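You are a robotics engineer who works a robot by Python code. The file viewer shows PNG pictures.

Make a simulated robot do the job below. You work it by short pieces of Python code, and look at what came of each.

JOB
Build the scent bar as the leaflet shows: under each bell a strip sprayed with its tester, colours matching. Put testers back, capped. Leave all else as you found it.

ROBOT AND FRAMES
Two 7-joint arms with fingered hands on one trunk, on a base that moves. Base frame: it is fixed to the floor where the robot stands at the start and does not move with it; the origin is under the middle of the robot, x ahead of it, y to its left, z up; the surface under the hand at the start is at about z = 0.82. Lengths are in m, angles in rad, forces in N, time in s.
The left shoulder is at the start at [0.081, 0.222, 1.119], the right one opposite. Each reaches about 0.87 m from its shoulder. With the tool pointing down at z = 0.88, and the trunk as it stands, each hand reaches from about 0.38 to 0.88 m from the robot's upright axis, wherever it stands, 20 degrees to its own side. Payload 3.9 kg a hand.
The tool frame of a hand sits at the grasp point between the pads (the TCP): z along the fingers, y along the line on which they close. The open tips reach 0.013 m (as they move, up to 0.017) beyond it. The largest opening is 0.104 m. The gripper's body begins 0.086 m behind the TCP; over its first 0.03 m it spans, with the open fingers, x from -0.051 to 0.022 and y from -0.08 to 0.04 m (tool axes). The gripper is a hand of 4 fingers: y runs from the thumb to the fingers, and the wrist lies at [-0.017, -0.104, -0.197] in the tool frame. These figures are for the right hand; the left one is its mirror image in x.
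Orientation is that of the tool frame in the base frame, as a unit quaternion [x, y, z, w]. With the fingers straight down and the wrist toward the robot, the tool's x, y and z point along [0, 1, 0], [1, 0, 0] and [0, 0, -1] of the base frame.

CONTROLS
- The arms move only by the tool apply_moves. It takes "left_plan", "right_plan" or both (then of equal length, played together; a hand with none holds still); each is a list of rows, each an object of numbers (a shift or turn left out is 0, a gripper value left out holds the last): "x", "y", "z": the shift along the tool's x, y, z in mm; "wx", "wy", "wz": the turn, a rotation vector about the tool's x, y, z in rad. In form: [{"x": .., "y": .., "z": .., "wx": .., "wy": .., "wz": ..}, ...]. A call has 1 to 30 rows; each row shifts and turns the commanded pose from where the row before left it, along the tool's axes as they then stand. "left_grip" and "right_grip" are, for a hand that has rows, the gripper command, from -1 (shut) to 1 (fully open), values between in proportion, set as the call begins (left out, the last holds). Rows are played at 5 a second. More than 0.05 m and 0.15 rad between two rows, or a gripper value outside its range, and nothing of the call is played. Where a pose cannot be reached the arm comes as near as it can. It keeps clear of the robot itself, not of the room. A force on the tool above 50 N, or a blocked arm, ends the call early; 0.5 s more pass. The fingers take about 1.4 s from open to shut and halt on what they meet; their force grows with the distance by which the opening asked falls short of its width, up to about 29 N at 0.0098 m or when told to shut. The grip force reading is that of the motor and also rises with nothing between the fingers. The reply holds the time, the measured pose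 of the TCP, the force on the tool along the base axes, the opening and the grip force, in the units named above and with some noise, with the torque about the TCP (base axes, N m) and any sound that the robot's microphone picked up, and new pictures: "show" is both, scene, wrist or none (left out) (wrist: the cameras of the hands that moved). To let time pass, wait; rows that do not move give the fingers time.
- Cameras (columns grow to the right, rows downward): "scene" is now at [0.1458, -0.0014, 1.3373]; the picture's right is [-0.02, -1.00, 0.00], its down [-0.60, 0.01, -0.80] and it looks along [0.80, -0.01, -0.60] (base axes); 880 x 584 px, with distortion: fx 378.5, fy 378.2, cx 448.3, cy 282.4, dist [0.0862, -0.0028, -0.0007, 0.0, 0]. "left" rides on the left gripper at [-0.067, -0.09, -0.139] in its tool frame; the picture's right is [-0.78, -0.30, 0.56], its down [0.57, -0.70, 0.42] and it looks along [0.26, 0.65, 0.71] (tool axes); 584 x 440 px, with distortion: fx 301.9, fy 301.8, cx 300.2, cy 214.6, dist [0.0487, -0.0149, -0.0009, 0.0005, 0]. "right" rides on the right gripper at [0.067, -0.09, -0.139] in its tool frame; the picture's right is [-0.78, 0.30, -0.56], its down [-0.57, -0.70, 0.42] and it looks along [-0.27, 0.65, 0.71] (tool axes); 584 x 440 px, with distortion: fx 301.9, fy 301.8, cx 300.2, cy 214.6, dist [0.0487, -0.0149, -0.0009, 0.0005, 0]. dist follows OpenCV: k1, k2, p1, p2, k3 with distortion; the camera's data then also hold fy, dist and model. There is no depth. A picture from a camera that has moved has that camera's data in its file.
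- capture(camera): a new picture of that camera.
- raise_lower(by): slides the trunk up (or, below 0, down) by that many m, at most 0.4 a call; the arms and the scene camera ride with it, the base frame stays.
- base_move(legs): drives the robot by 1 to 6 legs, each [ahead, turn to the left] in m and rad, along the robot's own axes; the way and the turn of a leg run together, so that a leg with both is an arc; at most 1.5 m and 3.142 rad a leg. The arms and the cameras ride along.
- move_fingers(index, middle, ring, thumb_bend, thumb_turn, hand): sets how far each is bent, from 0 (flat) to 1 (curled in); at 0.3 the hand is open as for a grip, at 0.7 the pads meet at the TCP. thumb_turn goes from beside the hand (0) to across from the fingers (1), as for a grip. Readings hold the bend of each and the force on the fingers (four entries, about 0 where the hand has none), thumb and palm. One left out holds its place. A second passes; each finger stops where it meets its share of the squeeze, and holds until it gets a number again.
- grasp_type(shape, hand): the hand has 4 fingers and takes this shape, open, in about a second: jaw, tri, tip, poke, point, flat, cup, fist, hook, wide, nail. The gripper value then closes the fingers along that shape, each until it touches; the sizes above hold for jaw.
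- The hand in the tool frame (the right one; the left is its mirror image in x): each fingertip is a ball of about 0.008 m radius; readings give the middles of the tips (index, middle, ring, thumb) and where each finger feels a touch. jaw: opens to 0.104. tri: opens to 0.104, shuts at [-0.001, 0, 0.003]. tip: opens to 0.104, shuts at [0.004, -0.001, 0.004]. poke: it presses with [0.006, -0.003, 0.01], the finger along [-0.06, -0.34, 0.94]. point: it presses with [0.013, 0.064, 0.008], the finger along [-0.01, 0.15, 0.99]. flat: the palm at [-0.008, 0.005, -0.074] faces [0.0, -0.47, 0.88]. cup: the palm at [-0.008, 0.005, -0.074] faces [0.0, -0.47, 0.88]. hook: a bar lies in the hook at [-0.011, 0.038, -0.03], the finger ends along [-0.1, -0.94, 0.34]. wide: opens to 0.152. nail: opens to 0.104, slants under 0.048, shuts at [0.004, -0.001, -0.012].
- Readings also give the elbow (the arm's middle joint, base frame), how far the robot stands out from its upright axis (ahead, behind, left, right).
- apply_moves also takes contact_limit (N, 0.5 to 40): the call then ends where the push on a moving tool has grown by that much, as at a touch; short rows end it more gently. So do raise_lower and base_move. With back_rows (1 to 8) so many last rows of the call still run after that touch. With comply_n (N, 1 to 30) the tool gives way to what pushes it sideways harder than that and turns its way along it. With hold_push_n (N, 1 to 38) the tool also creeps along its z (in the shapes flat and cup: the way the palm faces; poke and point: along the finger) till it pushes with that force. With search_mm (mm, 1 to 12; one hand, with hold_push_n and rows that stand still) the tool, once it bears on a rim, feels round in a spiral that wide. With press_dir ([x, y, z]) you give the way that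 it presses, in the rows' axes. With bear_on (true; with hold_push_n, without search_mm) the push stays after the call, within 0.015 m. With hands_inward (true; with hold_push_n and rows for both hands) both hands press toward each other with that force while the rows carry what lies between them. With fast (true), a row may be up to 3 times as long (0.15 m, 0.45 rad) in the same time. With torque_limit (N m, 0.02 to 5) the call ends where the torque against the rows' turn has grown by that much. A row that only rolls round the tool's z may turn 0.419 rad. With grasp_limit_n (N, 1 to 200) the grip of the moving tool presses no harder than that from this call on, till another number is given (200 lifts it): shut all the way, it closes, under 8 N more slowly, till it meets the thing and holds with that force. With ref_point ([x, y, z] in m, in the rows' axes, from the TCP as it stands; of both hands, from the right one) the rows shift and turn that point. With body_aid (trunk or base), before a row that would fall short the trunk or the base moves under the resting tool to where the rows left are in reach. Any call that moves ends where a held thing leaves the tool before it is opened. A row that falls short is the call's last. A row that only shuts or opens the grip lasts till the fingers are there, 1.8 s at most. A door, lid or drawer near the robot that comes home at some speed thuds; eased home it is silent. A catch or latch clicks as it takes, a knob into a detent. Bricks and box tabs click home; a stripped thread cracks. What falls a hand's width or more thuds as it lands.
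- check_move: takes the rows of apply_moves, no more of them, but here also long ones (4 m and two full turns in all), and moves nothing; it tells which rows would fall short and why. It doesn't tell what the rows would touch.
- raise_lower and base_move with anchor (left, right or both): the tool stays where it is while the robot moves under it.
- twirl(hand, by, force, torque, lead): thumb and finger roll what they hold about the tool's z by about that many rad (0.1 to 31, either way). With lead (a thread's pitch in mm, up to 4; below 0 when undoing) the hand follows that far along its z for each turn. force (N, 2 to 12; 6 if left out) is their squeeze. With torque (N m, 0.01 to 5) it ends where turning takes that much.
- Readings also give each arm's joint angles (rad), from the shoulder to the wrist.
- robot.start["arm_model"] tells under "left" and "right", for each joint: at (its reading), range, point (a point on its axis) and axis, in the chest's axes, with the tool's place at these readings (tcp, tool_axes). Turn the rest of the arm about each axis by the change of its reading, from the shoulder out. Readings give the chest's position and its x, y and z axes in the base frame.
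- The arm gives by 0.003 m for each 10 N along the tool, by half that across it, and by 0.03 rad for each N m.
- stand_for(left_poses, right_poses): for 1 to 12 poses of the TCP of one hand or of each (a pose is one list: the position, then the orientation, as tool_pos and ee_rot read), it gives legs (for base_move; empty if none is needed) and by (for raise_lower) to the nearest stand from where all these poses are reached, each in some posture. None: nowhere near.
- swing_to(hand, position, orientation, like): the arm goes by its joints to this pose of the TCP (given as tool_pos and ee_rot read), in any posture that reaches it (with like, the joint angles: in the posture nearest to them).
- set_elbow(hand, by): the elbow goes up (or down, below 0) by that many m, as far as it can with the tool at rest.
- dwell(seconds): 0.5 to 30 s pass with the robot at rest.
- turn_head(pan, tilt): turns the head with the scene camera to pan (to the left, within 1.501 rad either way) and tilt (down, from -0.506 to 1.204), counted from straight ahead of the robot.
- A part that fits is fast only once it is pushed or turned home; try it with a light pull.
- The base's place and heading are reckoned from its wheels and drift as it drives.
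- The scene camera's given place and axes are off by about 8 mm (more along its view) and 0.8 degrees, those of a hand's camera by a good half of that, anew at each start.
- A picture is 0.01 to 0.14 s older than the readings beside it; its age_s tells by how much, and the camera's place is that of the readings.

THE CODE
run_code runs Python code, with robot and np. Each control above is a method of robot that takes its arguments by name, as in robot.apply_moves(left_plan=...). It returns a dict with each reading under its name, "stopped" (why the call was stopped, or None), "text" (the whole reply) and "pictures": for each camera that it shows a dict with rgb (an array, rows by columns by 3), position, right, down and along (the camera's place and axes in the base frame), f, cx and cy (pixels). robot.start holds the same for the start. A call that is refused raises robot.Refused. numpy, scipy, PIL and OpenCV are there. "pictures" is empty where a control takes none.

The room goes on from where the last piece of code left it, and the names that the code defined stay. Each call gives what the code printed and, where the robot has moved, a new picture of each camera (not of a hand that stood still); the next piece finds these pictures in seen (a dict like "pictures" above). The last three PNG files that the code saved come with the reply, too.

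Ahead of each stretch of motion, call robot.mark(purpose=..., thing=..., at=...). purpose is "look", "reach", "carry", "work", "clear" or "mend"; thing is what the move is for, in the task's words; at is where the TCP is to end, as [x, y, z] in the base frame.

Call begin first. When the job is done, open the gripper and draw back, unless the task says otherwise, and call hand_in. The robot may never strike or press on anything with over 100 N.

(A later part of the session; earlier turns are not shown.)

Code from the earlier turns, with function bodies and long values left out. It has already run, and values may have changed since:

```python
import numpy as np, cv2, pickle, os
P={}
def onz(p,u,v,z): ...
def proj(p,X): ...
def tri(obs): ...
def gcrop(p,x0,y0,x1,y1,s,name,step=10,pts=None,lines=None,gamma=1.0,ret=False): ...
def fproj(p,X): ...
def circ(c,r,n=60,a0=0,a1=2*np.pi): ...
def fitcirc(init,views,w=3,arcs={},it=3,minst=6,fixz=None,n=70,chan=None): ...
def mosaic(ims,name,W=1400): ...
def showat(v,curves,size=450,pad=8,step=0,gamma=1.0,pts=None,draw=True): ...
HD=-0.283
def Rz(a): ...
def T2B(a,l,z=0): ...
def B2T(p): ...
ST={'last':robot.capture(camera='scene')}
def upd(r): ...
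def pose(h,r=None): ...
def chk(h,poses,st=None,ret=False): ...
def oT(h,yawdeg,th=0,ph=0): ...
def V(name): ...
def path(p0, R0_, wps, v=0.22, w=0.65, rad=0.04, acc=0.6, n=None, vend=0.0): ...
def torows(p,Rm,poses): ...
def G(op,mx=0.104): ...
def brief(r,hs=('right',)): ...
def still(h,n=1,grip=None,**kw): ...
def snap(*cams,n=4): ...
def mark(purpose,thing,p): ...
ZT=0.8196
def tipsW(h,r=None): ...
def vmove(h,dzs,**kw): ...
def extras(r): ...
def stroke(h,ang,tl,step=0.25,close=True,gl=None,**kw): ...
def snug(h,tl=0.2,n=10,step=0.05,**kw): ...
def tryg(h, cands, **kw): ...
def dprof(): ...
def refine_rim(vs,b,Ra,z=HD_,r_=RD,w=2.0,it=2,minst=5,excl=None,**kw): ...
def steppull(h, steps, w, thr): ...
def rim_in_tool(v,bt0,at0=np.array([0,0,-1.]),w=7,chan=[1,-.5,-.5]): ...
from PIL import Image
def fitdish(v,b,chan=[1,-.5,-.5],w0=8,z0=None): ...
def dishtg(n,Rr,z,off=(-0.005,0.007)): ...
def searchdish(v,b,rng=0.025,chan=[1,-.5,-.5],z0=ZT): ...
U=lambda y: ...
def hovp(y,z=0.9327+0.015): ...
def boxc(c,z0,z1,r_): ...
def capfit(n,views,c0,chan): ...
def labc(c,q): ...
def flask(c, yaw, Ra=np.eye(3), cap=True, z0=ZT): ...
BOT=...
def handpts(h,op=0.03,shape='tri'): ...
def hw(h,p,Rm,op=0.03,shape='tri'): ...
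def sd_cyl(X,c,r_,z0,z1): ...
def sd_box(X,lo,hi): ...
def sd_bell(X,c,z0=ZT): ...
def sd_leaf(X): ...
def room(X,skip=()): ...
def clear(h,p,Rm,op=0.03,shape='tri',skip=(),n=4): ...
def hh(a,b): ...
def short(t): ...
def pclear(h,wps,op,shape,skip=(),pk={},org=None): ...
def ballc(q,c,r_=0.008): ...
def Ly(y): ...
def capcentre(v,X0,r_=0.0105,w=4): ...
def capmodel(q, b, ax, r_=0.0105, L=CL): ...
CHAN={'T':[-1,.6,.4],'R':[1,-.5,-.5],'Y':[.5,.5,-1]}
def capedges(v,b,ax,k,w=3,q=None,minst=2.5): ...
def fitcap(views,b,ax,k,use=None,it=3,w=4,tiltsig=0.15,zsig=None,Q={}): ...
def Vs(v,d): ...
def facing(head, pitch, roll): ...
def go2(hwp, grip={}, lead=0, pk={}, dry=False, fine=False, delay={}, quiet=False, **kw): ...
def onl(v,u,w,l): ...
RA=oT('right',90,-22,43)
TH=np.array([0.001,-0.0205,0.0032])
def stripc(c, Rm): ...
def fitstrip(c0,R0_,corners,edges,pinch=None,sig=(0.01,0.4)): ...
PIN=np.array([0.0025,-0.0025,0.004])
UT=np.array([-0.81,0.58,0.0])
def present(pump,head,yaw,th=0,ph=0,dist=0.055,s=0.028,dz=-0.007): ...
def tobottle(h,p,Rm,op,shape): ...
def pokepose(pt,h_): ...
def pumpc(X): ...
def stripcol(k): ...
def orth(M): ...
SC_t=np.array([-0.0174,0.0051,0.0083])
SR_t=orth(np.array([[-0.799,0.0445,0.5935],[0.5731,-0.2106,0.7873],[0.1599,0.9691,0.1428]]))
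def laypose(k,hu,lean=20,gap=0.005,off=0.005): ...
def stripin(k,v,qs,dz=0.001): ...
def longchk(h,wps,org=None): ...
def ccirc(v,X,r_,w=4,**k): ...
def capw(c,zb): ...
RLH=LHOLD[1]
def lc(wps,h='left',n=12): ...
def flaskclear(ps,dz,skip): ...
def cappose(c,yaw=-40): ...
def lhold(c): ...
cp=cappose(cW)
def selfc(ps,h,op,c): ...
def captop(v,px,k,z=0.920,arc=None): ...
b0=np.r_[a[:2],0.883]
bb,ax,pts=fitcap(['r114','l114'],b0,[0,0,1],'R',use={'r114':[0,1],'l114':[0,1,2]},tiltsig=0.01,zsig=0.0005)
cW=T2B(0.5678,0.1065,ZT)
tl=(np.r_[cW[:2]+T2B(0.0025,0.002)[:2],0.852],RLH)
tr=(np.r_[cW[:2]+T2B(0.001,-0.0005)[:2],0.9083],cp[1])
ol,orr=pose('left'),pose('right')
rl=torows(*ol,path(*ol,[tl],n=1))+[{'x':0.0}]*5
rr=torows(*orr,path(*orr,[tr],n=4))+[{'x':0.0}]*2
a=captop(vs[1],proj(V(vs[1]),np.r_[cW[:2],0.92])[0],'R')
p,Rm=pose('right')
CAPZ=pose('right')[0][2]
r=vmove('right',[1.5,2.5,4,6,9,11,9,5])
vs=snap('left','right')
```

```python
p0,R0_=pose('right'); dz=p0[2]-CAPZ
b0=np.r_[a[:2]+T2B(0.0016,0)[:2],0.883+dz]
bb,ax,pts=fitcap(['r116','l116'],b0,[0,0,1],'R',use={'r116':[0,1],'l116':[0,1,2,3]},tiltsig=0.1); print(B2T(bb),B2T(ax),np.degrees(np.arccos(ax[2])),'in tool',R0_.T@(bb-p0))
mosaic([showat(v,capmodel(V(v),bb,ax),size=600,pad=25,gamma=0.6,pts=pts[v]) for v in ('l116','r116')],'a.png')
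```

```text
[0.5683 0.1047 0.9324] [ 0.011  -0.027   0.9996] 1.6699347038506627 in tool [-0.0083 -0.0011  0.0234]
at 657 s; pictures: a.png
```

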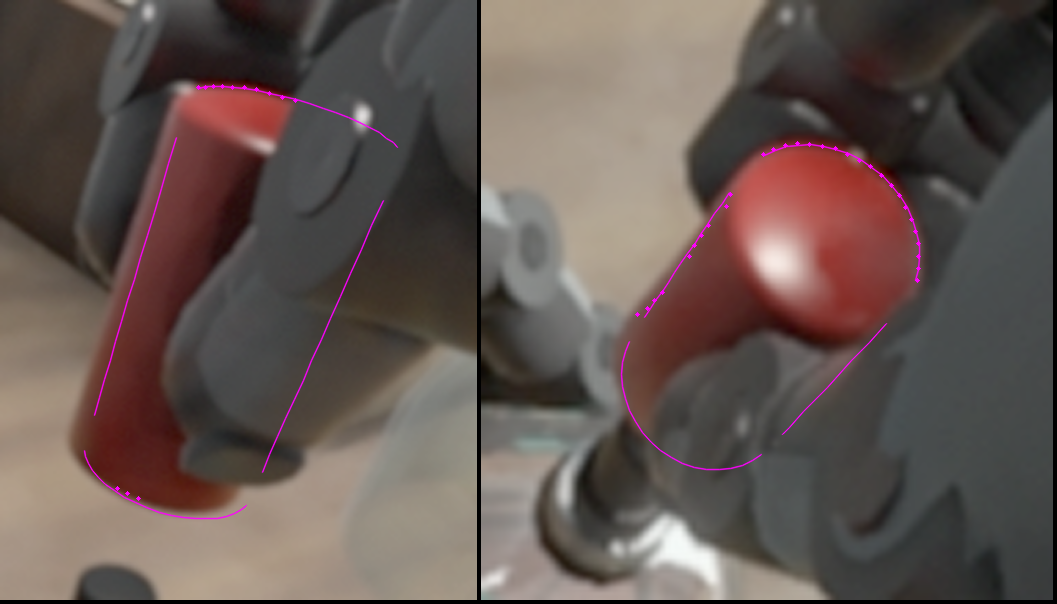

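```python
Rp=Rz(np.radians(60))@R0_; cbt=R0_.T@(bb-p0)
pp=np.r_[(T2B(0.524,0.015)-Rp@cbt)[:2],ZT+CAPZ-0.883]
wr=[(p0+T2B(-0.02,-0.045,0.0),Rz(np.radians(25))@R0_),(pp+[0,0,0.05],Rp),(pp+[0,0,0.005],Rp)]
pl,Rl=pose('left'); LHOV=T2B(0.5915,0.150,0.947)
wl=[(pl+T2B(0.008,0.022,0.035),RLH),(LHOV,RLH)]
ps=go2({'left':wl,'right':wr},dry=True,delay={'left':4},pk=dict(v=0.2,rad=0.02))
print([hh(('right',*a_,0.012,'tri'),('left',*b_,0.06,'tri'))[0] for a_,b_ in zip(ps['right'],ps['left'])])
print(pclear('left',wl,0.06,'tri'),pclear('right',wr,0.012,'tri'))
print(RA, B2T(RA[:,2]))
def strippose(l,z=0.830): return T2B(0.386,l-0.021,z)-RA@TH
for l in (0.2705,0.1708):
    ps_=strippose(l); print(l,B2T(ps_),short(chk('right',[(pp,Rp),(pp+[0,0,0.08],Rp),(ps_+[0,0,0.06],RA),(ps_,RA),(ps_+T2B(0,0.0125,0),RA)])),hh(('right',ps_+[0,0,0.06],RA,0.024,'tip'),('left',LHOV,RLH,0.06,'tri')),clear('right',ps_,RA,0.024,'tip'))
```

```text
DRY 12 every row is in reach
[47, 55, 64, 74, 78, 78, 77, 85, 92, 102, 112, 117]
[('table', 14), ('bellT', 33), ('rack', 74), ('bellY', 146)] [('table', 17), ('bellY', 41), ('rack', 49), ('dishR', 78)]
[[-0.819   0.2042  0.5363]
 [ 0.5042  0.7023  0.5026]
 [-0.274   0.682  -0.6781]] [ 0.3746  0.6323 -0.6781]
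0.2705 [0.3857 0.2622 0.8464] ok (102, 24, 58) [('table', 4), ('rack', 6), ('board', 186), ('bellT', 201)]
0.1708 [0.3857 0.1625 0.8464] ok (130, 24, 39) [('table', 4), ('rack', 6), ('board', 103), ('dishR', 113)]
at 657 s; pictures: scene
```

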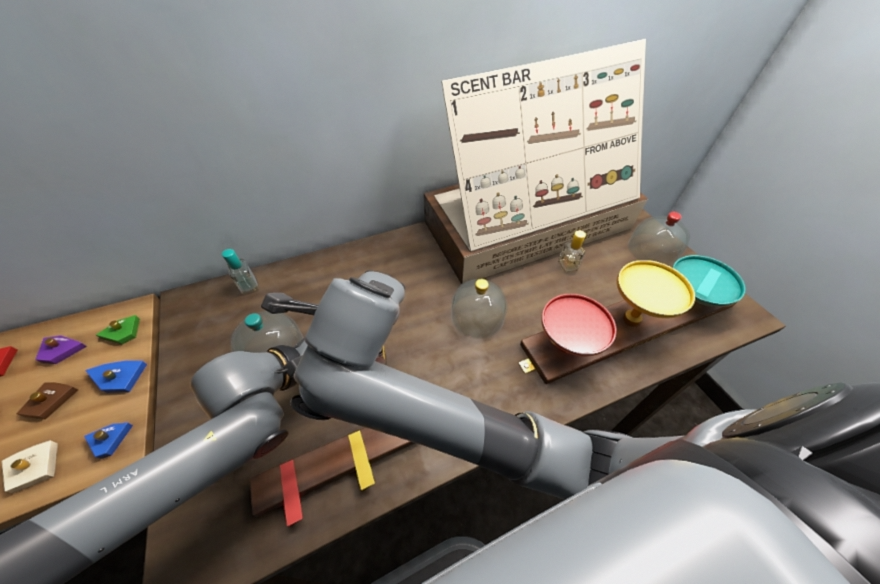

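```python
X_,r_=hw('right',strippose(0.2705),RA,0.024,'tip'); print('to yellow strip',(sd_box(X_,[0.372,0.160,0.836],[0.453,0.182,0.842])-r_).min())
mark('carry','red cap',pp)
r=go2({'left':wl,'right':wr},grip={'left':G(0.06)},delay={'left':4},pk=dict(v=0.2,rad=0.02)); extras(r)
r=vmove('right',[-2,-2,-1.5,-1.5,-1.5],contact_limit=2.5); extras(r)
vs=snap('left','right','scene')
```

```text
to yellow strip 0.010885144908368225
12 rows
left T [0.5915 0.1491 0.9475] B [ 0.6096 -0.022   0.9475] F [0.1, 0.4, -0.6] M [-0.02, -0.02, -0.01] op 0.0597 gf 0.0 ff [0.0, 0.0, 0.0, 0.0, 0.0, 0.0]
   q [0.78, 1.051, -1.283, 2.035, 0.892, -0.293, 1.257] elbowT [0.3393 0.6015 1.1679] z [-0.4345 -0.5925 -0.6784] tips [[-0.0103, 0.0379, 0.0041], [0.0107, 0.0364, 0.0038], [0.0299, -0.0066, -0.0529], [-0.0006, -0.0394, 0.0039]]
right T [0.5241 0.0153 0.8502] B [ 0.5075 -0.1316  0.8502] F [0.7, 0.0, 0.0] M [0.01, 0.0, 0.01] op 0.0101 gf 20.2 ff [12.4, 9.0, 0.0, 0.0, 18.9, 0.0]
   q [-0.148, 0.82, -0.536, 2.215, 0.518, -0.888, 0.525] elbowT [ 0.1478 -0.2585  1.0512] z [-0.013   0.2618 -0.965 ] tips [[0.0073, 0.0147, 0.0043], [-0.0109, 0.0108, 0.0044], [-0.0299, -0.0048, -0.0639], [-0.0001, -0.016, 0.003]]
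t 660.0 stopped None chest z 1.2618 {'right_touch': [[0.0056, 0.0095, 0.0038], [-0.0075, 0.0081, 0.0078], None, [0.0012, -0.0095, 0.0032]], "left joints allow a turn about the tool's z of": [5.934, -2.443], "right joints allow a turn about the tool's z of": [1.745, -3.84]}
[]
right T [0.5242 0.016  0.8437] B [ 0.5078 -0.131   0.8437] F [0.6, -0.4, 1.2] M [0.02, 0.01, 0.0] op 0.0096 gf 20.1 ff [12.1, 9.5, 0.1, 0.0, 19.0, 0.0]
   q [-0.148, 0.815, -0.541, 2.199, 0.513, -0.878, 0.522] elbowT [ 0.1508 -0.2613  1.0517] z [-0.013   0.2618 -0.965 ] tips [[0.0073, 0.0147, 0.0043], [-0.011, 0.0096, 0.0038], [-0.0299, -0.0048, -0.0639], [-0.0001, -0.016, 0.003]]
t 661.6 stopped stopped in row 5 (right hand): the force on the tool changed by as much as was asked; the commanded pose now lies on the row's line, as far along as the tool got chest z 1.2618 {'right_touch': [[0.005, 0.0095, 0.0036], [-0.007, 0.0083, 0.0085], None, [0.0015, -0.01, 0.0029]], "right joints allow a turn about the tool's z of": [1.745, -3.84], 'stopped in row 5 (right hand)': "the force on the tool changed by as much as was asked; the commanded pose now lies on the row's line, as far along as the tool got"}
["stopped in row 5 (right hand): the force on the tool changed by as much as was asked; the commanded pose now lies on the row's line, as far along as the tool got"]
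views ['l117', 'r117', 's117']
at 662 s; pictures: scene, right, left
```

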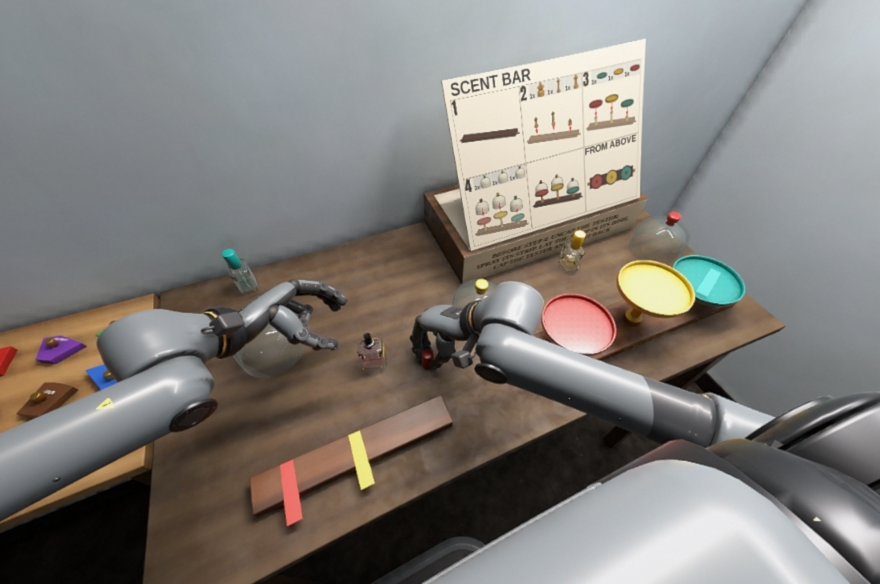

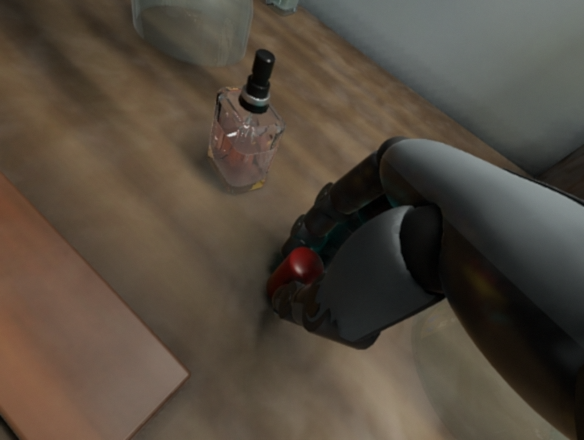

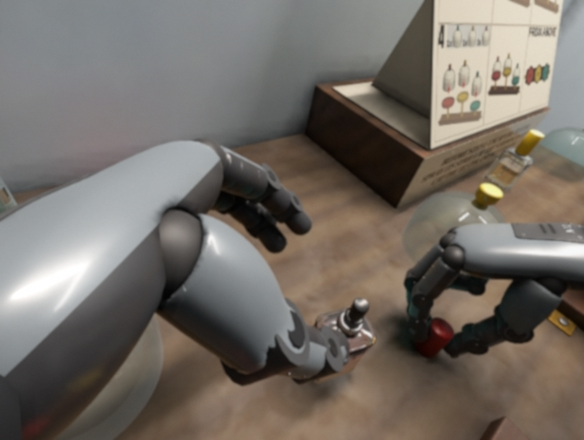

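```python
a1=ccirc('l117',onz(V('l117'),360,306,0.9133),0.0055,w=3); a2=ccirc('r117',onz(V('r117'),265,55.5,0.9133),0.0055,w=2)
print(B2T(a1[:3]),a1[3],B2T(a2[:3]),a2[3]); X,e=tri([(V('l117'),*proj(V('l117'),a1[:3])[0]),(V('r117'),*proj(V('r117'),a2[:3])[0])]); print(B2T(X),e)
mosaic([showat('l117',[circ(a1[:3],a1[3])],size=400,pad=18,gamma=0.6),showat('r117',[circ(a2[:3],a2[3])],size=400,pad=18,gamma=0.6),showat('r117',flask(a1[:2],HD+np.radians(-20),cap=False),size=500,pad=30,gamma=0.6)],'a.png')
PARKR=pose('right'); BOT['R']['c']=cW[:2].copy()
p0,R0_=pose('right'); ps_=strippose(0.2705)
w=[(p0+[0,0,0.06],R0_),(T2B(0.47,0.07,0.935),oT('right',45,0,15)),(ps_+T2B(0,-0.012,0.085),RA)]
print(pclear('right',w,0.046,'tri'),clear('right',*w[-1],0.104,'tip'))
ps=go2({'right':w},dry=True,lead=2,fine=True,pk=dict(rad=0.025))
print([hh(('right',*a_,0.046,'tri'),('left',*pose('left'),0.06,'tri'))[0] for a_ in ps['right']],hh(('right',*w[-1],0.104,'tip'),('left',*pose('left'),0.06,'tri')))
```

```text
[0.5684 0.1062 0.9133] 0.004961657032225405 [0.5681 0.1038 0.9133] 0.005320696236914171
[0.5691 0.105  0.9123] [array([ 0. , -0.8]), array([-0.9,  0.3])]
[('table', 13), ('rack', 37), ('bellY', 39), ('botR', 40)] [('rack', 41), ('table', 62), ('botR', 175), ('dishR', 203)]
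DRY 16 every row is in reach
[115, 115, 109, 99, 95, 83, 78, 77, 69, 70, 78, 88, 99, 95, 95, 96] (96, 24, 58)
at 662 s; pictures: scene, a.png
```

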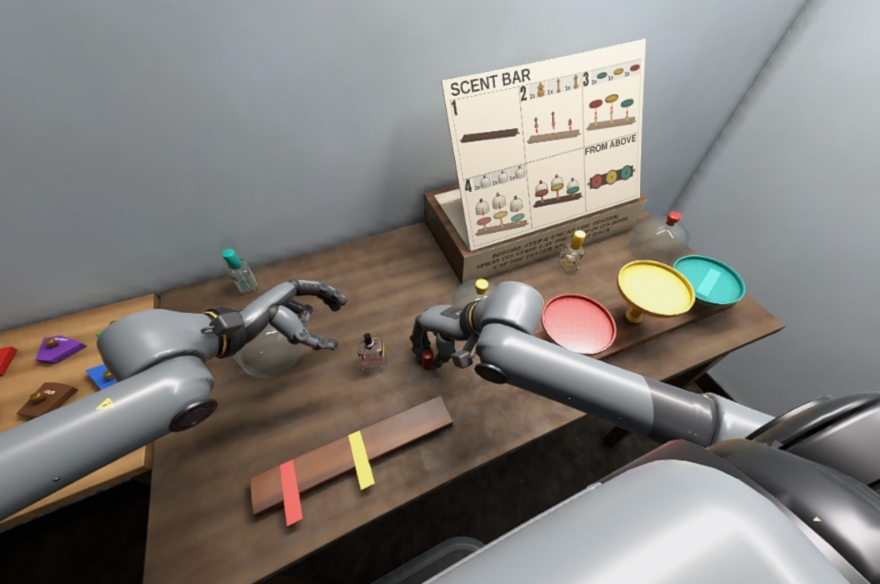

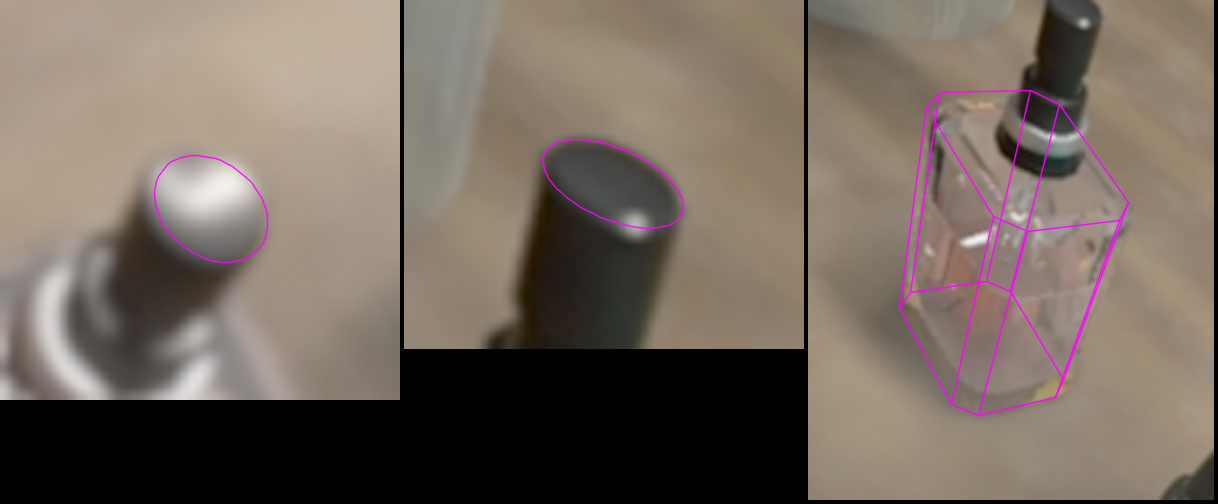

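```python
PUMP=T2B(0.5684,0.1063,0.9133)
mark('reach','red strip',ps_)
r=go2({'right':w},grip={'right':G(0.046)},lead=2,fine=True,pk=dict(rad=0.025)); extras(r)
r=upd(robot.grasp_type(shape='tip',hand='right'))
mark('reach','red tester pump',PUMP)
r=upd(robot.grasp_type(shape='poke',hand='left')); brief(r,['right','left'])
vs=snap('right','scene')
```

```text
16 rows
right T [0.3856 0.2504 0.9321] B [0.4402 0.1328 0.9321] F [0.1, 0.1, -0.2] M [0.0, -0.02, -0.03] op 0.0465 gf 0.2 ff [0.0, 0.1, 0.1, 0.0, 0.0, 0.1]
   q [-0.035, 0.829, -1.166, 2.203, -0.377, 0.033, 0.358] elbowT [ 0.1656 -0.2553  1.0444] z [ 0.5368  0.5028 -0.6775] tips [[0.0101, 0.0312, 0.0046], [-0.0106, 0.0317, 0.0049], [-0.0301, -0.0069, -0.0539], [0.0006, -0.032, 0.003]]
t 666.4 stopped None chest z 1.2618 {"right joints allow a turn about the tool's z of": [1.047, -2.443]}
[]
right T [0.3855 0.2502 0.9322] B [0.44   0.1326 0.9322] F [-0.4, -1.1, 0.0] M [0.0, 0.01, 0.02] op 0.0927 gf 0.0 ff [0.1, 0.1, 0.1, 0.0, 0.0, 0.0]
   q [-0.035, 0.831, -1.166, 2.204, -0.375, 0.033, 0.36] elbowT [ 0.1656 -0.2553  1.0444] z [ 0.5347  0.5032 -0.6789] tips [[0.0113, 0.0586, 0.0026], [-0.0116, -0.0031, -0.0464], [-0.0301, -0.0069, -0.0539], [0.0005, -0.0605, 0.0007]]
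left T [0.5915 0.1493 0.9474] B [ 0.6097 -0.0218  0.9474] F [-0.5, 0.5, 0.5] M [-0.01, 0.0, -0.01] op 0.0 gf 0.1 ff [0.0, 0.0, 0.1, 0.1, 0.1, 0.1]
   q [0.78, 1.051, -1.283, 2.035, 0.89, -0.293, 1.257] elbowT [0.3436 0.5974 1.1676] z [-0.4345 -0.5925 -0.6784] tips [[-0.0066, -0.0027, 0.0019], [0.0104, -0.0024, -0.0438], [0.0302, -0.0069, -0.0502], [-0.0169, 0.0015, -0.034]]
t 669.1 stopped None chest z 1.2618 {}
views ['r118', 's118']
at 671 s; pictures: scene, right, left
```

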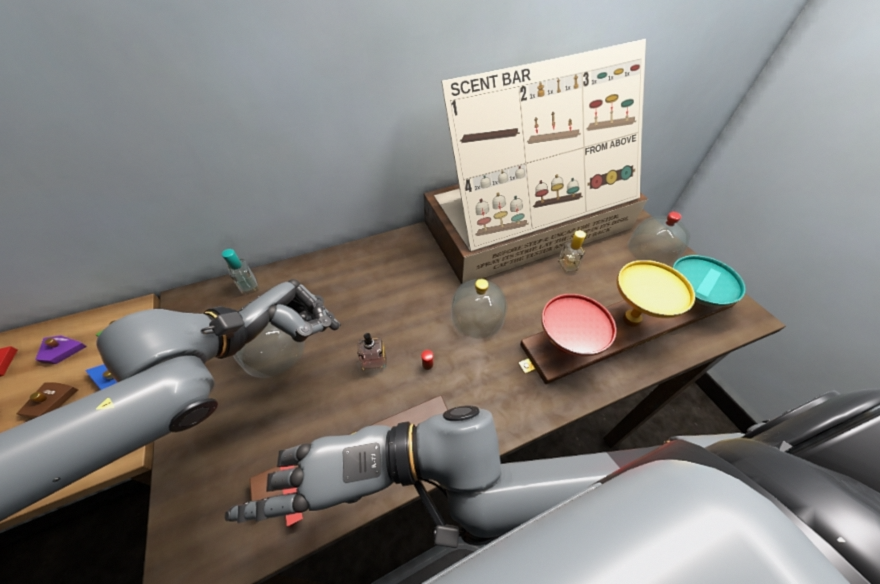

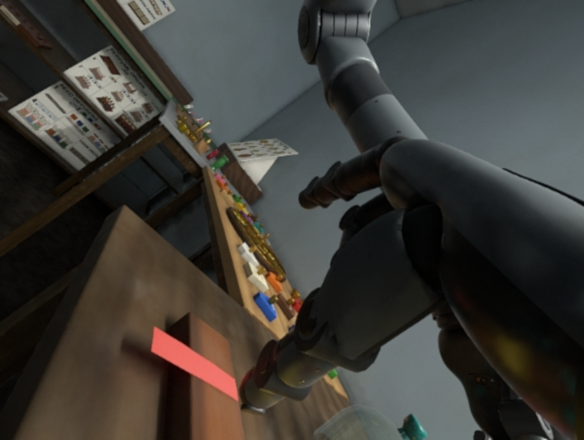

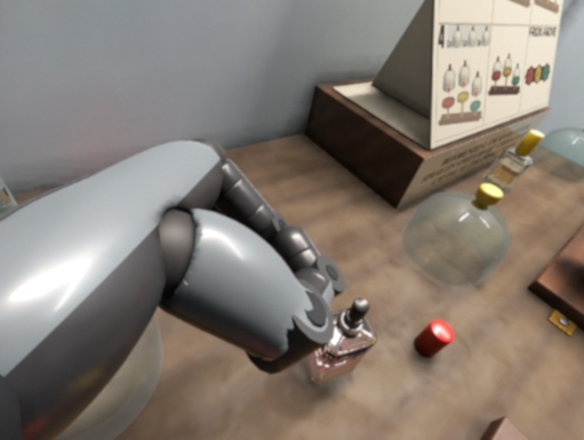

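```python
mosaic([gcrop(V('r118'),140,315,255,412,6,None,10,ret=True),gcrop(V('s117'),265,450,320,535,7,None,10,ret=True)],'a.png')
for q in ((154,326),(150,349),(240,402),(235,378)): print(B2T(onz(V('r118'),*q,0.8405)))
for q in ((302,521.5),(286.5,526.5),(280,463),(294.5,460)): print(B2T(onz(V('s117'),*q,0.8405)))
```

```text
[0.3752 0.2819 0.8405]
[0.3743 0.2628 0.8405]
[0.4583 0.2641 0.8405]
[0.457  0.2833 0.8405]
[0.3688 0.2617 0.8405]
[0.372  0.281  0.8405]
[0.4554 0.2791 0.8405]
[0.4507 0.2595 0.8405]
at 671 s; pictures: a.png
```

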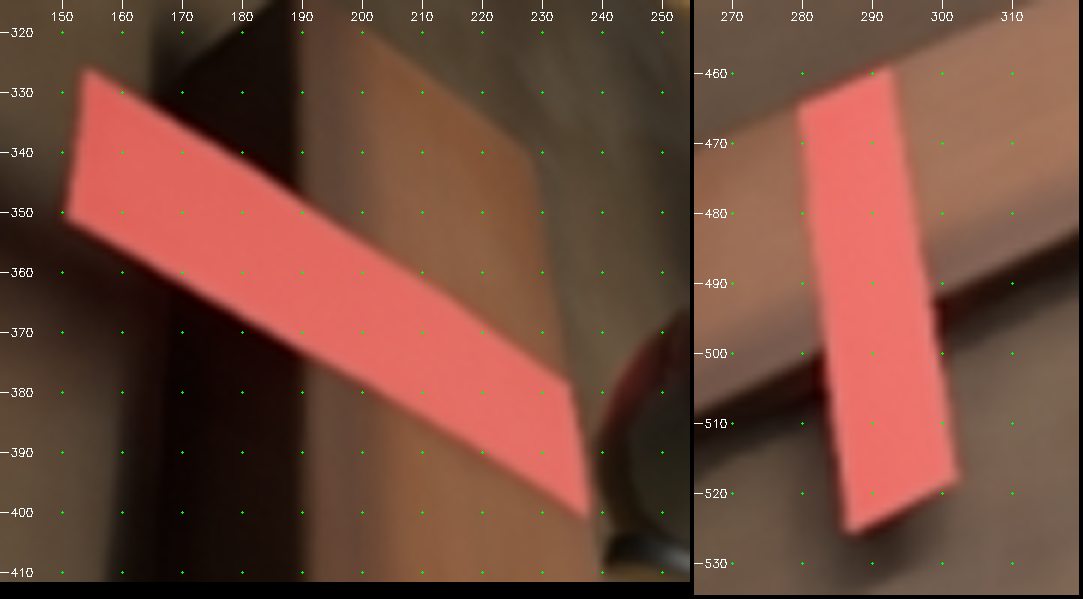

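```python
ps_=strippose(0.271)
mark('reach','red strip',ps_+T2B(0,0.0125,-0.001))
r=go2({'right':[(ps_+T2B(0,-0.004,0.03),RA),(ps_,RA)]},grip={'right':G(0.024)},lead=1,fine=True,pk=dict(v=0.08,acc=0.2,rad=0.02)); extras(r)
print([B2T(t) for t in tipsW('right')])
vs=snap('right')
mosaic([gcrop(V(vs[0]),180,180,380,360,4,None,20,ret=True,gamma=0.6)],'a.png')
```

```text
9 rows
right T [0.3864 0.2644 0.8471] B [0.4449 0.146  0.8471] F [0.4, 0.6, -0.1] M [-0.03, 0.04, 0.01] op 0.0239 gf 0.0 ff [0.1, 0.0, 0.1, 0.1, 0.0, 0.0]
   q [-0.103, 0.656, -1.147, 1.904, -0.368, 0.206, 0.234] elbowT [ 0.1453 -0.217   1.0146] z [ 0.5377  0.5015 -0.6778] tips [[0.0092, 0.019, 0.004], [-0.0116, -0.0031, -0.0464], [-0.0301, -0.0069, -0.0539], [-0.0005, -0.0206, 0.0028]]
t 675.1 stopped None chest z 1.2618 {"right joints allow a turn about the tool's z of": [0.873, -2.269]}
[]
[array([0.3794, 0.2832, 0.8548]), array([0.3797, 0.2299, 0.8796]), array([0.394 , 0.2176, 0.8872]), array([0.3879, 0.251 , 0.8313])]
views ['r119']
at 675 s; pictures: scene, right, a.png
```

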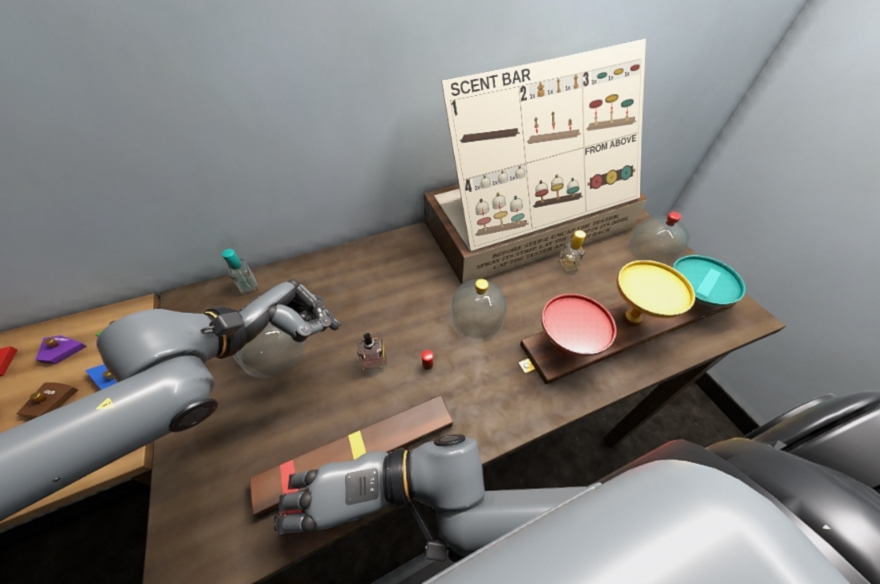

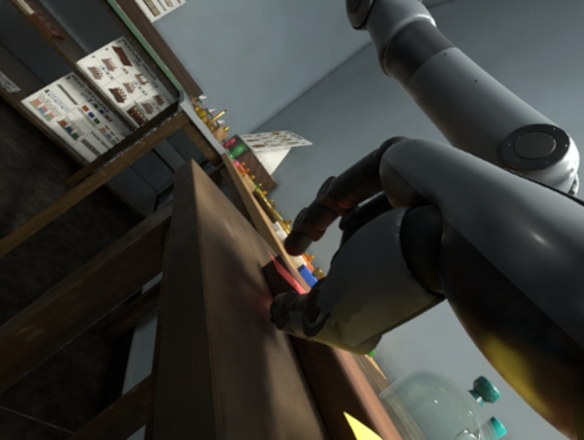

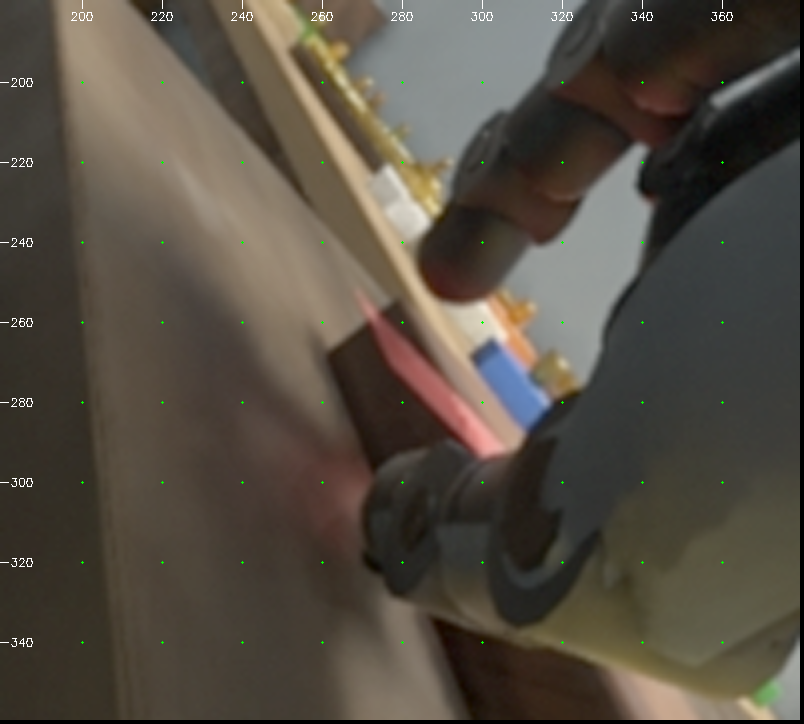

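```python
Rm=pose('right')[1]
def wrows(h,ds): 
    Rm=pose(h)[1]; return [dict(zip('xyz',map(float,Rm.T@np.asarray(d,float)*1000))) for d in ds]
r=upd(robot.apply_moves(right_plan=wrows('right',[T2B(-0.001,0.002,-0.0018),T2B(-0.0005,0.004,-0.0004),T2B(0,0.004,0),T2B(0,0.0018,0)]))); print([B2T(t) for t in tipsW('right')],r['right_ft_force'])
v1=snap('right')[0]
r=upd(robot.apply_moves(right_plan=wrows('right',[[0,0,0],[0,0,0.001],[0,0,0.0015],[0,0,0.001],[0,0,0.001],[0,0,0],[0,0,0],[0,0,0]]),right_grip=-1,grasp_limit_n=6)); brief(r); extras(r); print([B2T(t) for t in tipsW('right')])
vs=snap('right','scene')
mosaic([gcrop(V(v),200,200,380,350,3.6,None,20,ret=True,gamma=0.6) for v in (v1,vs[0])],'a.png')
```

```text
[array([0.3776, 0.2935, 0.8535]), array([0.3781, 0.2402, 0.8784]), array([0.3925, 0.228 , 0.8859]), array([0.3853, 0.2621, 0.8303])] [0.0, 0.5, 1.5]
views ['r120']
right T [0.3851 0.2754 0.8487] B [0.4467 0.1569 0.8487] F [0.0, -0.2, 0.4] M [0.02, -0.01, 0.03] op 0.0002 gf 5.8 ff [0.0, 0.0, 0.0, 0.0, 0.1, 0.1]
   q [-0.094, 0.63, -1.161, 1.899, -0.375, 0.18, 0.234] elbowT [ 0.1445 -0.2125  1.01  ] z [ 0.5347  0.5032 -0.6789] tips [[0.0073, 0.0031, 0.0031], [-0.0106, -0.0026, -0.056], [-0.0298, -0.0062, -0.063], [-0.0012, -0.007, 0.0039]]
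t 678.8 stopped None chest z 1.2618 {'left_mean force': [0.0, 0.01, -0.12], 'right_mean force': [-0.23, -0.2, -0.22], "right joints allow a turn about the tool's z of": [0.873, -2.269]}
[]
[array([0.3795, 0.2815, 0.8467]), array([0.3741, 0.2354, 0.8879]), array([0.3893, 0.2235, 0.8954]), array([0.3877, 0.2724, 0.8416])]
views ['r121', 's121']
at 681 s; pictures: scene, right, a.png
```

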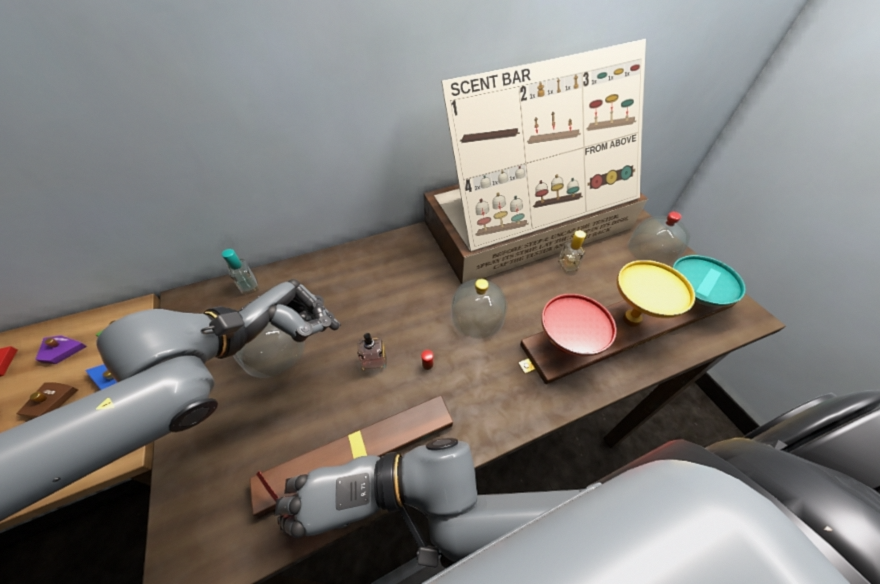

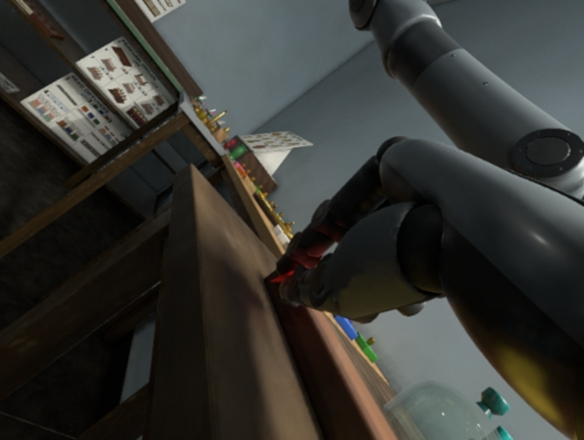

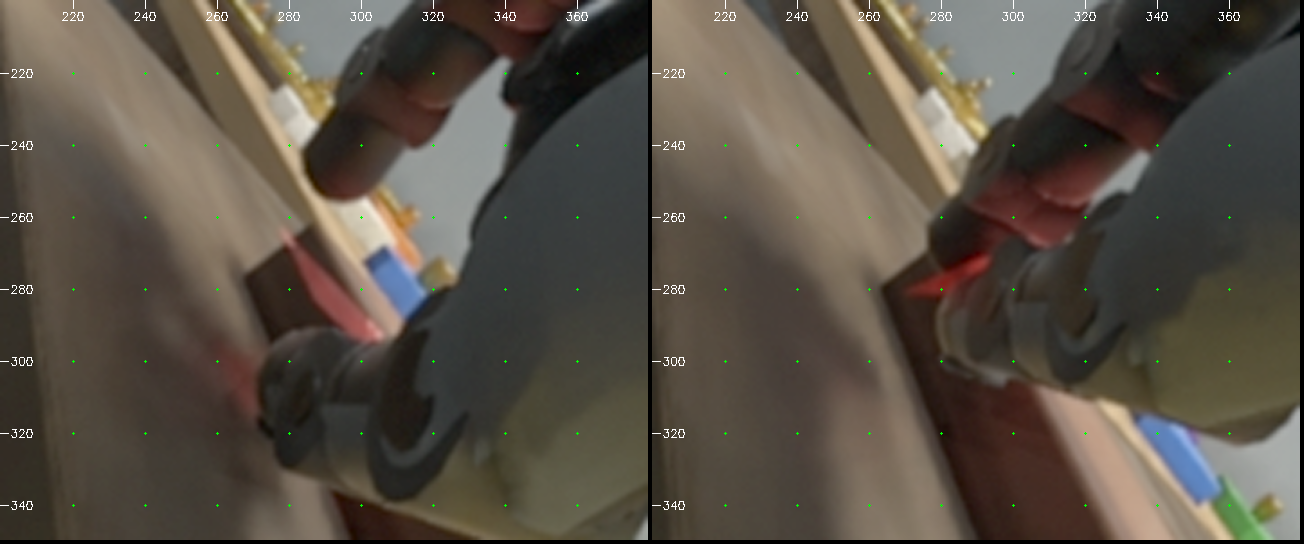

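```python
p0,R0_=pose('right'); pP,RP=present(PUMP,-20,115,12,8,0.066,0.03); pP=pP+[0,0,0.0075]; print(B2T(pP),PIN,UT)
mark('carry','red strip',pP)
r=go2({'right':[(p0+[0,0,0.04],R0_),(p0+T2B(0.02,-0.05,0.085),oT('right',95,-12,33))]},grip={'right':-1},grasp_limit_n=10,pk=dict(v=0.12,acc=0.2,rad=0.02)); extras(r)
vs=snap('right','scene','left')
def stripW(r=None,sc=None,sr=None):
    p,Rm=pose('right',r); return p+Rm@(SC_t if sc is None else sc),Rm@(SR_t if sr is None else sr)
C=stripc(*stripW()); Cc=[np.vstack([C,C[:1]])]
mosaic([showat(v,Cc,size=600,pad=25,gamma=0.7,step=10) for v in vs[:2]],'a.png')
```

```text
[0.6186 0.0606 0.9201] [ 0.0025 -0.0025  0.004 ] [-0.81  0.58  0.  ]
9 rows
right T [0.4053 0.2263 0.9318] B [0.4524 0.1041 0.9318] F [0.0, -0.3, 1.3] M [0.03, -0.01, 0.0] op 0.0002 gf 10.0 ff [0.0, 0.0, 0.2, 0.0, 0.0, 0.1]
   q [0.571, 1.075, -1.485, 2.241, -0.154, 0.024, 0.625] elbowT [ 0.3013 -0.2904  1.1366] z [ 0.3112  0.4806 -0.8199] tips [[0.0065, 0.0009, 0.0042], [-0.0111, -0.0016, -0.0565], [-0.0297, -0.0053, -0.0656], [-0.0059, -0.0052, 0.0035]]
t 683.5 stopped None chest z 1.2618 {"right joints allow a turn about the tool's z of": [1.571, -3.316]}
[]
views ['r122', 's122', 'l122']
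at 684 s; pictures: scene, right, a.png
```

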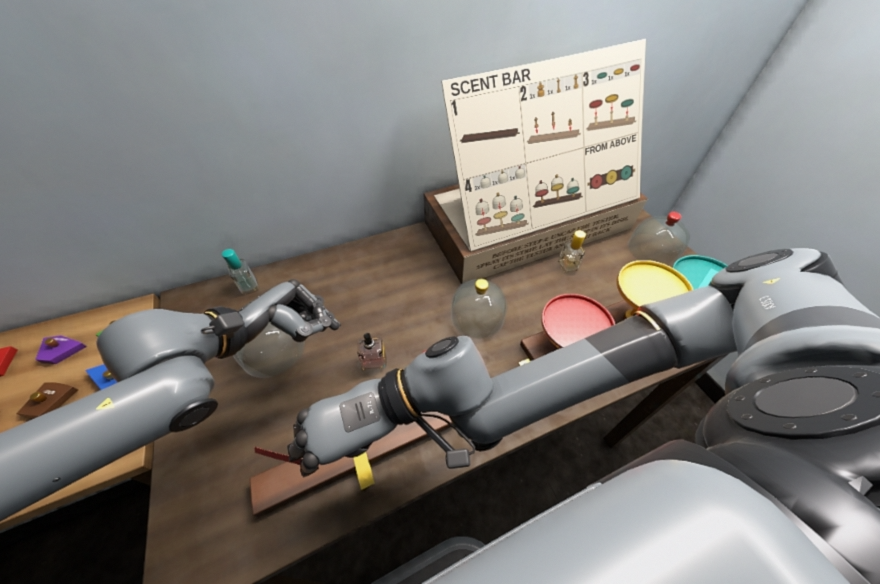

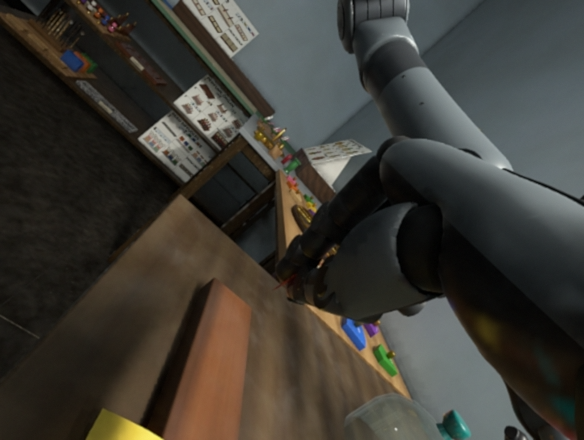

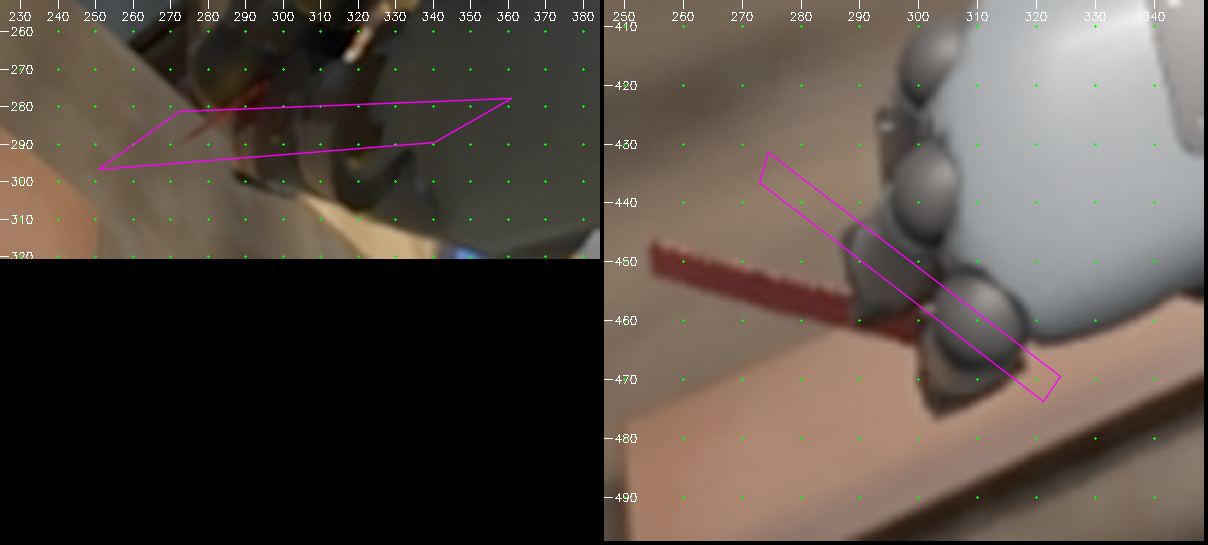

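```python
p,Rm=pose('right'); tp=np.array(ST['last']['right_fingertips']); pin=(tp[0]+tp[3])/2
n0=(tp[0]-tp[3]); n0/=np.linalg.norm(n0); u0=np.cross([0,0,1.],n0); u0/=np.linalg.norm(u0); S0=np.c_[u0,np.cross(n0,u0),n0]; print(S0,pin)
c0=pin+u0*0.028
C=stripc(p+Rm@c0,Rm@S0); print(fproj(V('s122'),C),fproj(V('r122'),C))
mosaic([gcrop(V('s122'),245,435,325,485,9,None,10,ret=True,gamma=0.6,lines=[fproj(V('s122'),np.vstack([C,C[:1]]))]),gcrop(V('r122'),255,255,345,310,7,None,10,ret=True,gamma=0.45,lines=[fproj(V('r122'),np.vstack([C,C[:1]]))]),gcrop(V('s122'),245,435,325,485,9,None,10,ret=True,gamma=0.6),gcrop(V('r122'),255,255,345,310,7,None,10,ret=True,gamma=0.45)],'a.png')
```

```text
[[-0.4414 -0.0454  0.8962]
 [ 0.8973 -0.0223  0.4408]
 [ 0.      0.9987  0.0506]] [ 0.0003 -0.0022  0.0039]
[[249.1902 456.6081]
 [254.112  452.0059]
 [319.9093 463.8751]
 [313.9089 467.8198]] [[339.9887 236.2261]
 [357.4031 224.5165]
 [285.3142 285.0765]
 [268.1919 295.7138]]
at 684 s; pictures: a.png
```

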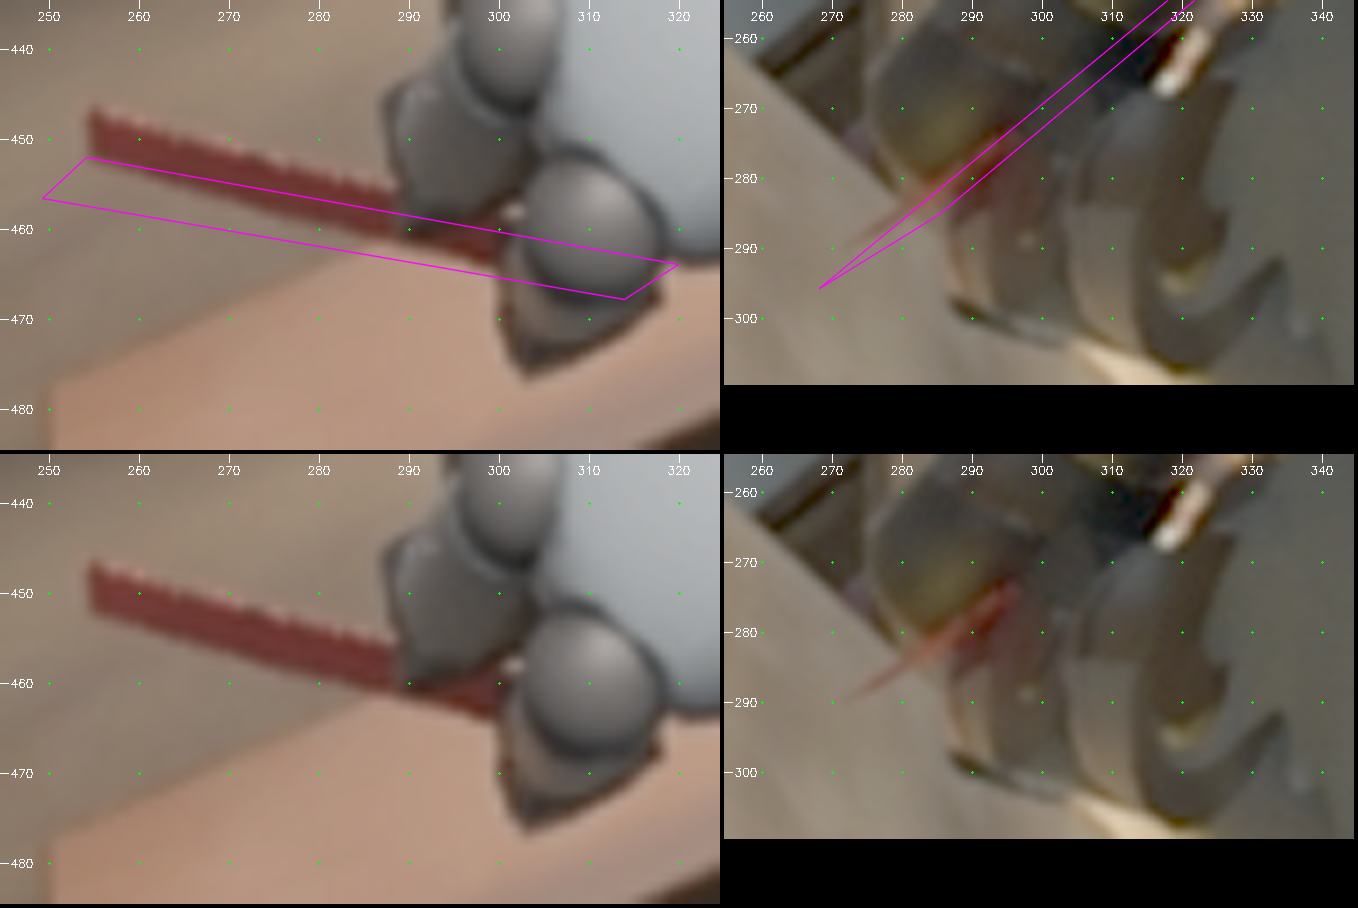

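```python
cS,RS=fitstrip(p+Rm@c0,Rm@S0,[('s122',1,(254.7,446)),('s122',0,(254.3,451.7)),('r122',3,(272,290))],[('s122',(1,2),(288,455.3)),('s122',(0,3),(299,464)),('r122',(2,3),(290,276.5))],pinch=p+Rm@pin)
SCr=Rm.T@(cS-p); SRr=Rm.T@RS; print(SCr,SRr,'pinch in strip',RS.T@(p+Rm@pin-cS))
C=stripc(cS,RS)
mosaic([gcrop(V('s122'),245,435,325,485,8,None,10,ret=True,gamma=0.6,lines=[fproj(V('s122'),np.vstack([C,C[:1]]))]),gcrop(V('r122'),255,255,345,310,7,None,10,ret=True,gamma=0.45,lines=[fproj(V('r122'),np.vstack([C,C[:1]]))])],'a.png')
# teal presentation for reference
ct,Rt=pP+RP@SC_t,RP@SR_t; print('teal: centre from pump',B2T(ct-PUMP),'u',B2T(Rt[:,0]),'n',B2T(Rt[:,2]))
hd=T2B(np.cos(np.radians(-20)),np.sin(np.radians(-20))); t_=((ct-PUMP)@Rt[:,2])/(hd@Rt[:,2]); print('hit dist',t_,Rt.T@(PUMP-[0,0,0.003]+hd*t_-ct))
```

```text
res [-0.1  0.4 -0.2 -0.3 -0.3 -0.3  0.1  0.9  0.2 -0.2  0.2 -0.3 -0.1 -0.1  0.3  0.6]
[-0.0147  0.0206  0.0038] [[-0.5587  0.0518  0.8277]
 [ 0.7973 -0.2411  0.5533]
 [ 0.2282  0.9691  0.0934]] pinch in strip [-0.0265  0.0063 -0.0002]
teal: centre from pump [ 0.0612 -0.0332 -0.0041] u [ 0.4208  0.8745 -0.2412] n [-0.8869  0.4524  0.0933]
hit dist 0.07051131438916375 [ 0.0098 -0.0036 -0.0003]
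at 684 s; pictures: a.png
```

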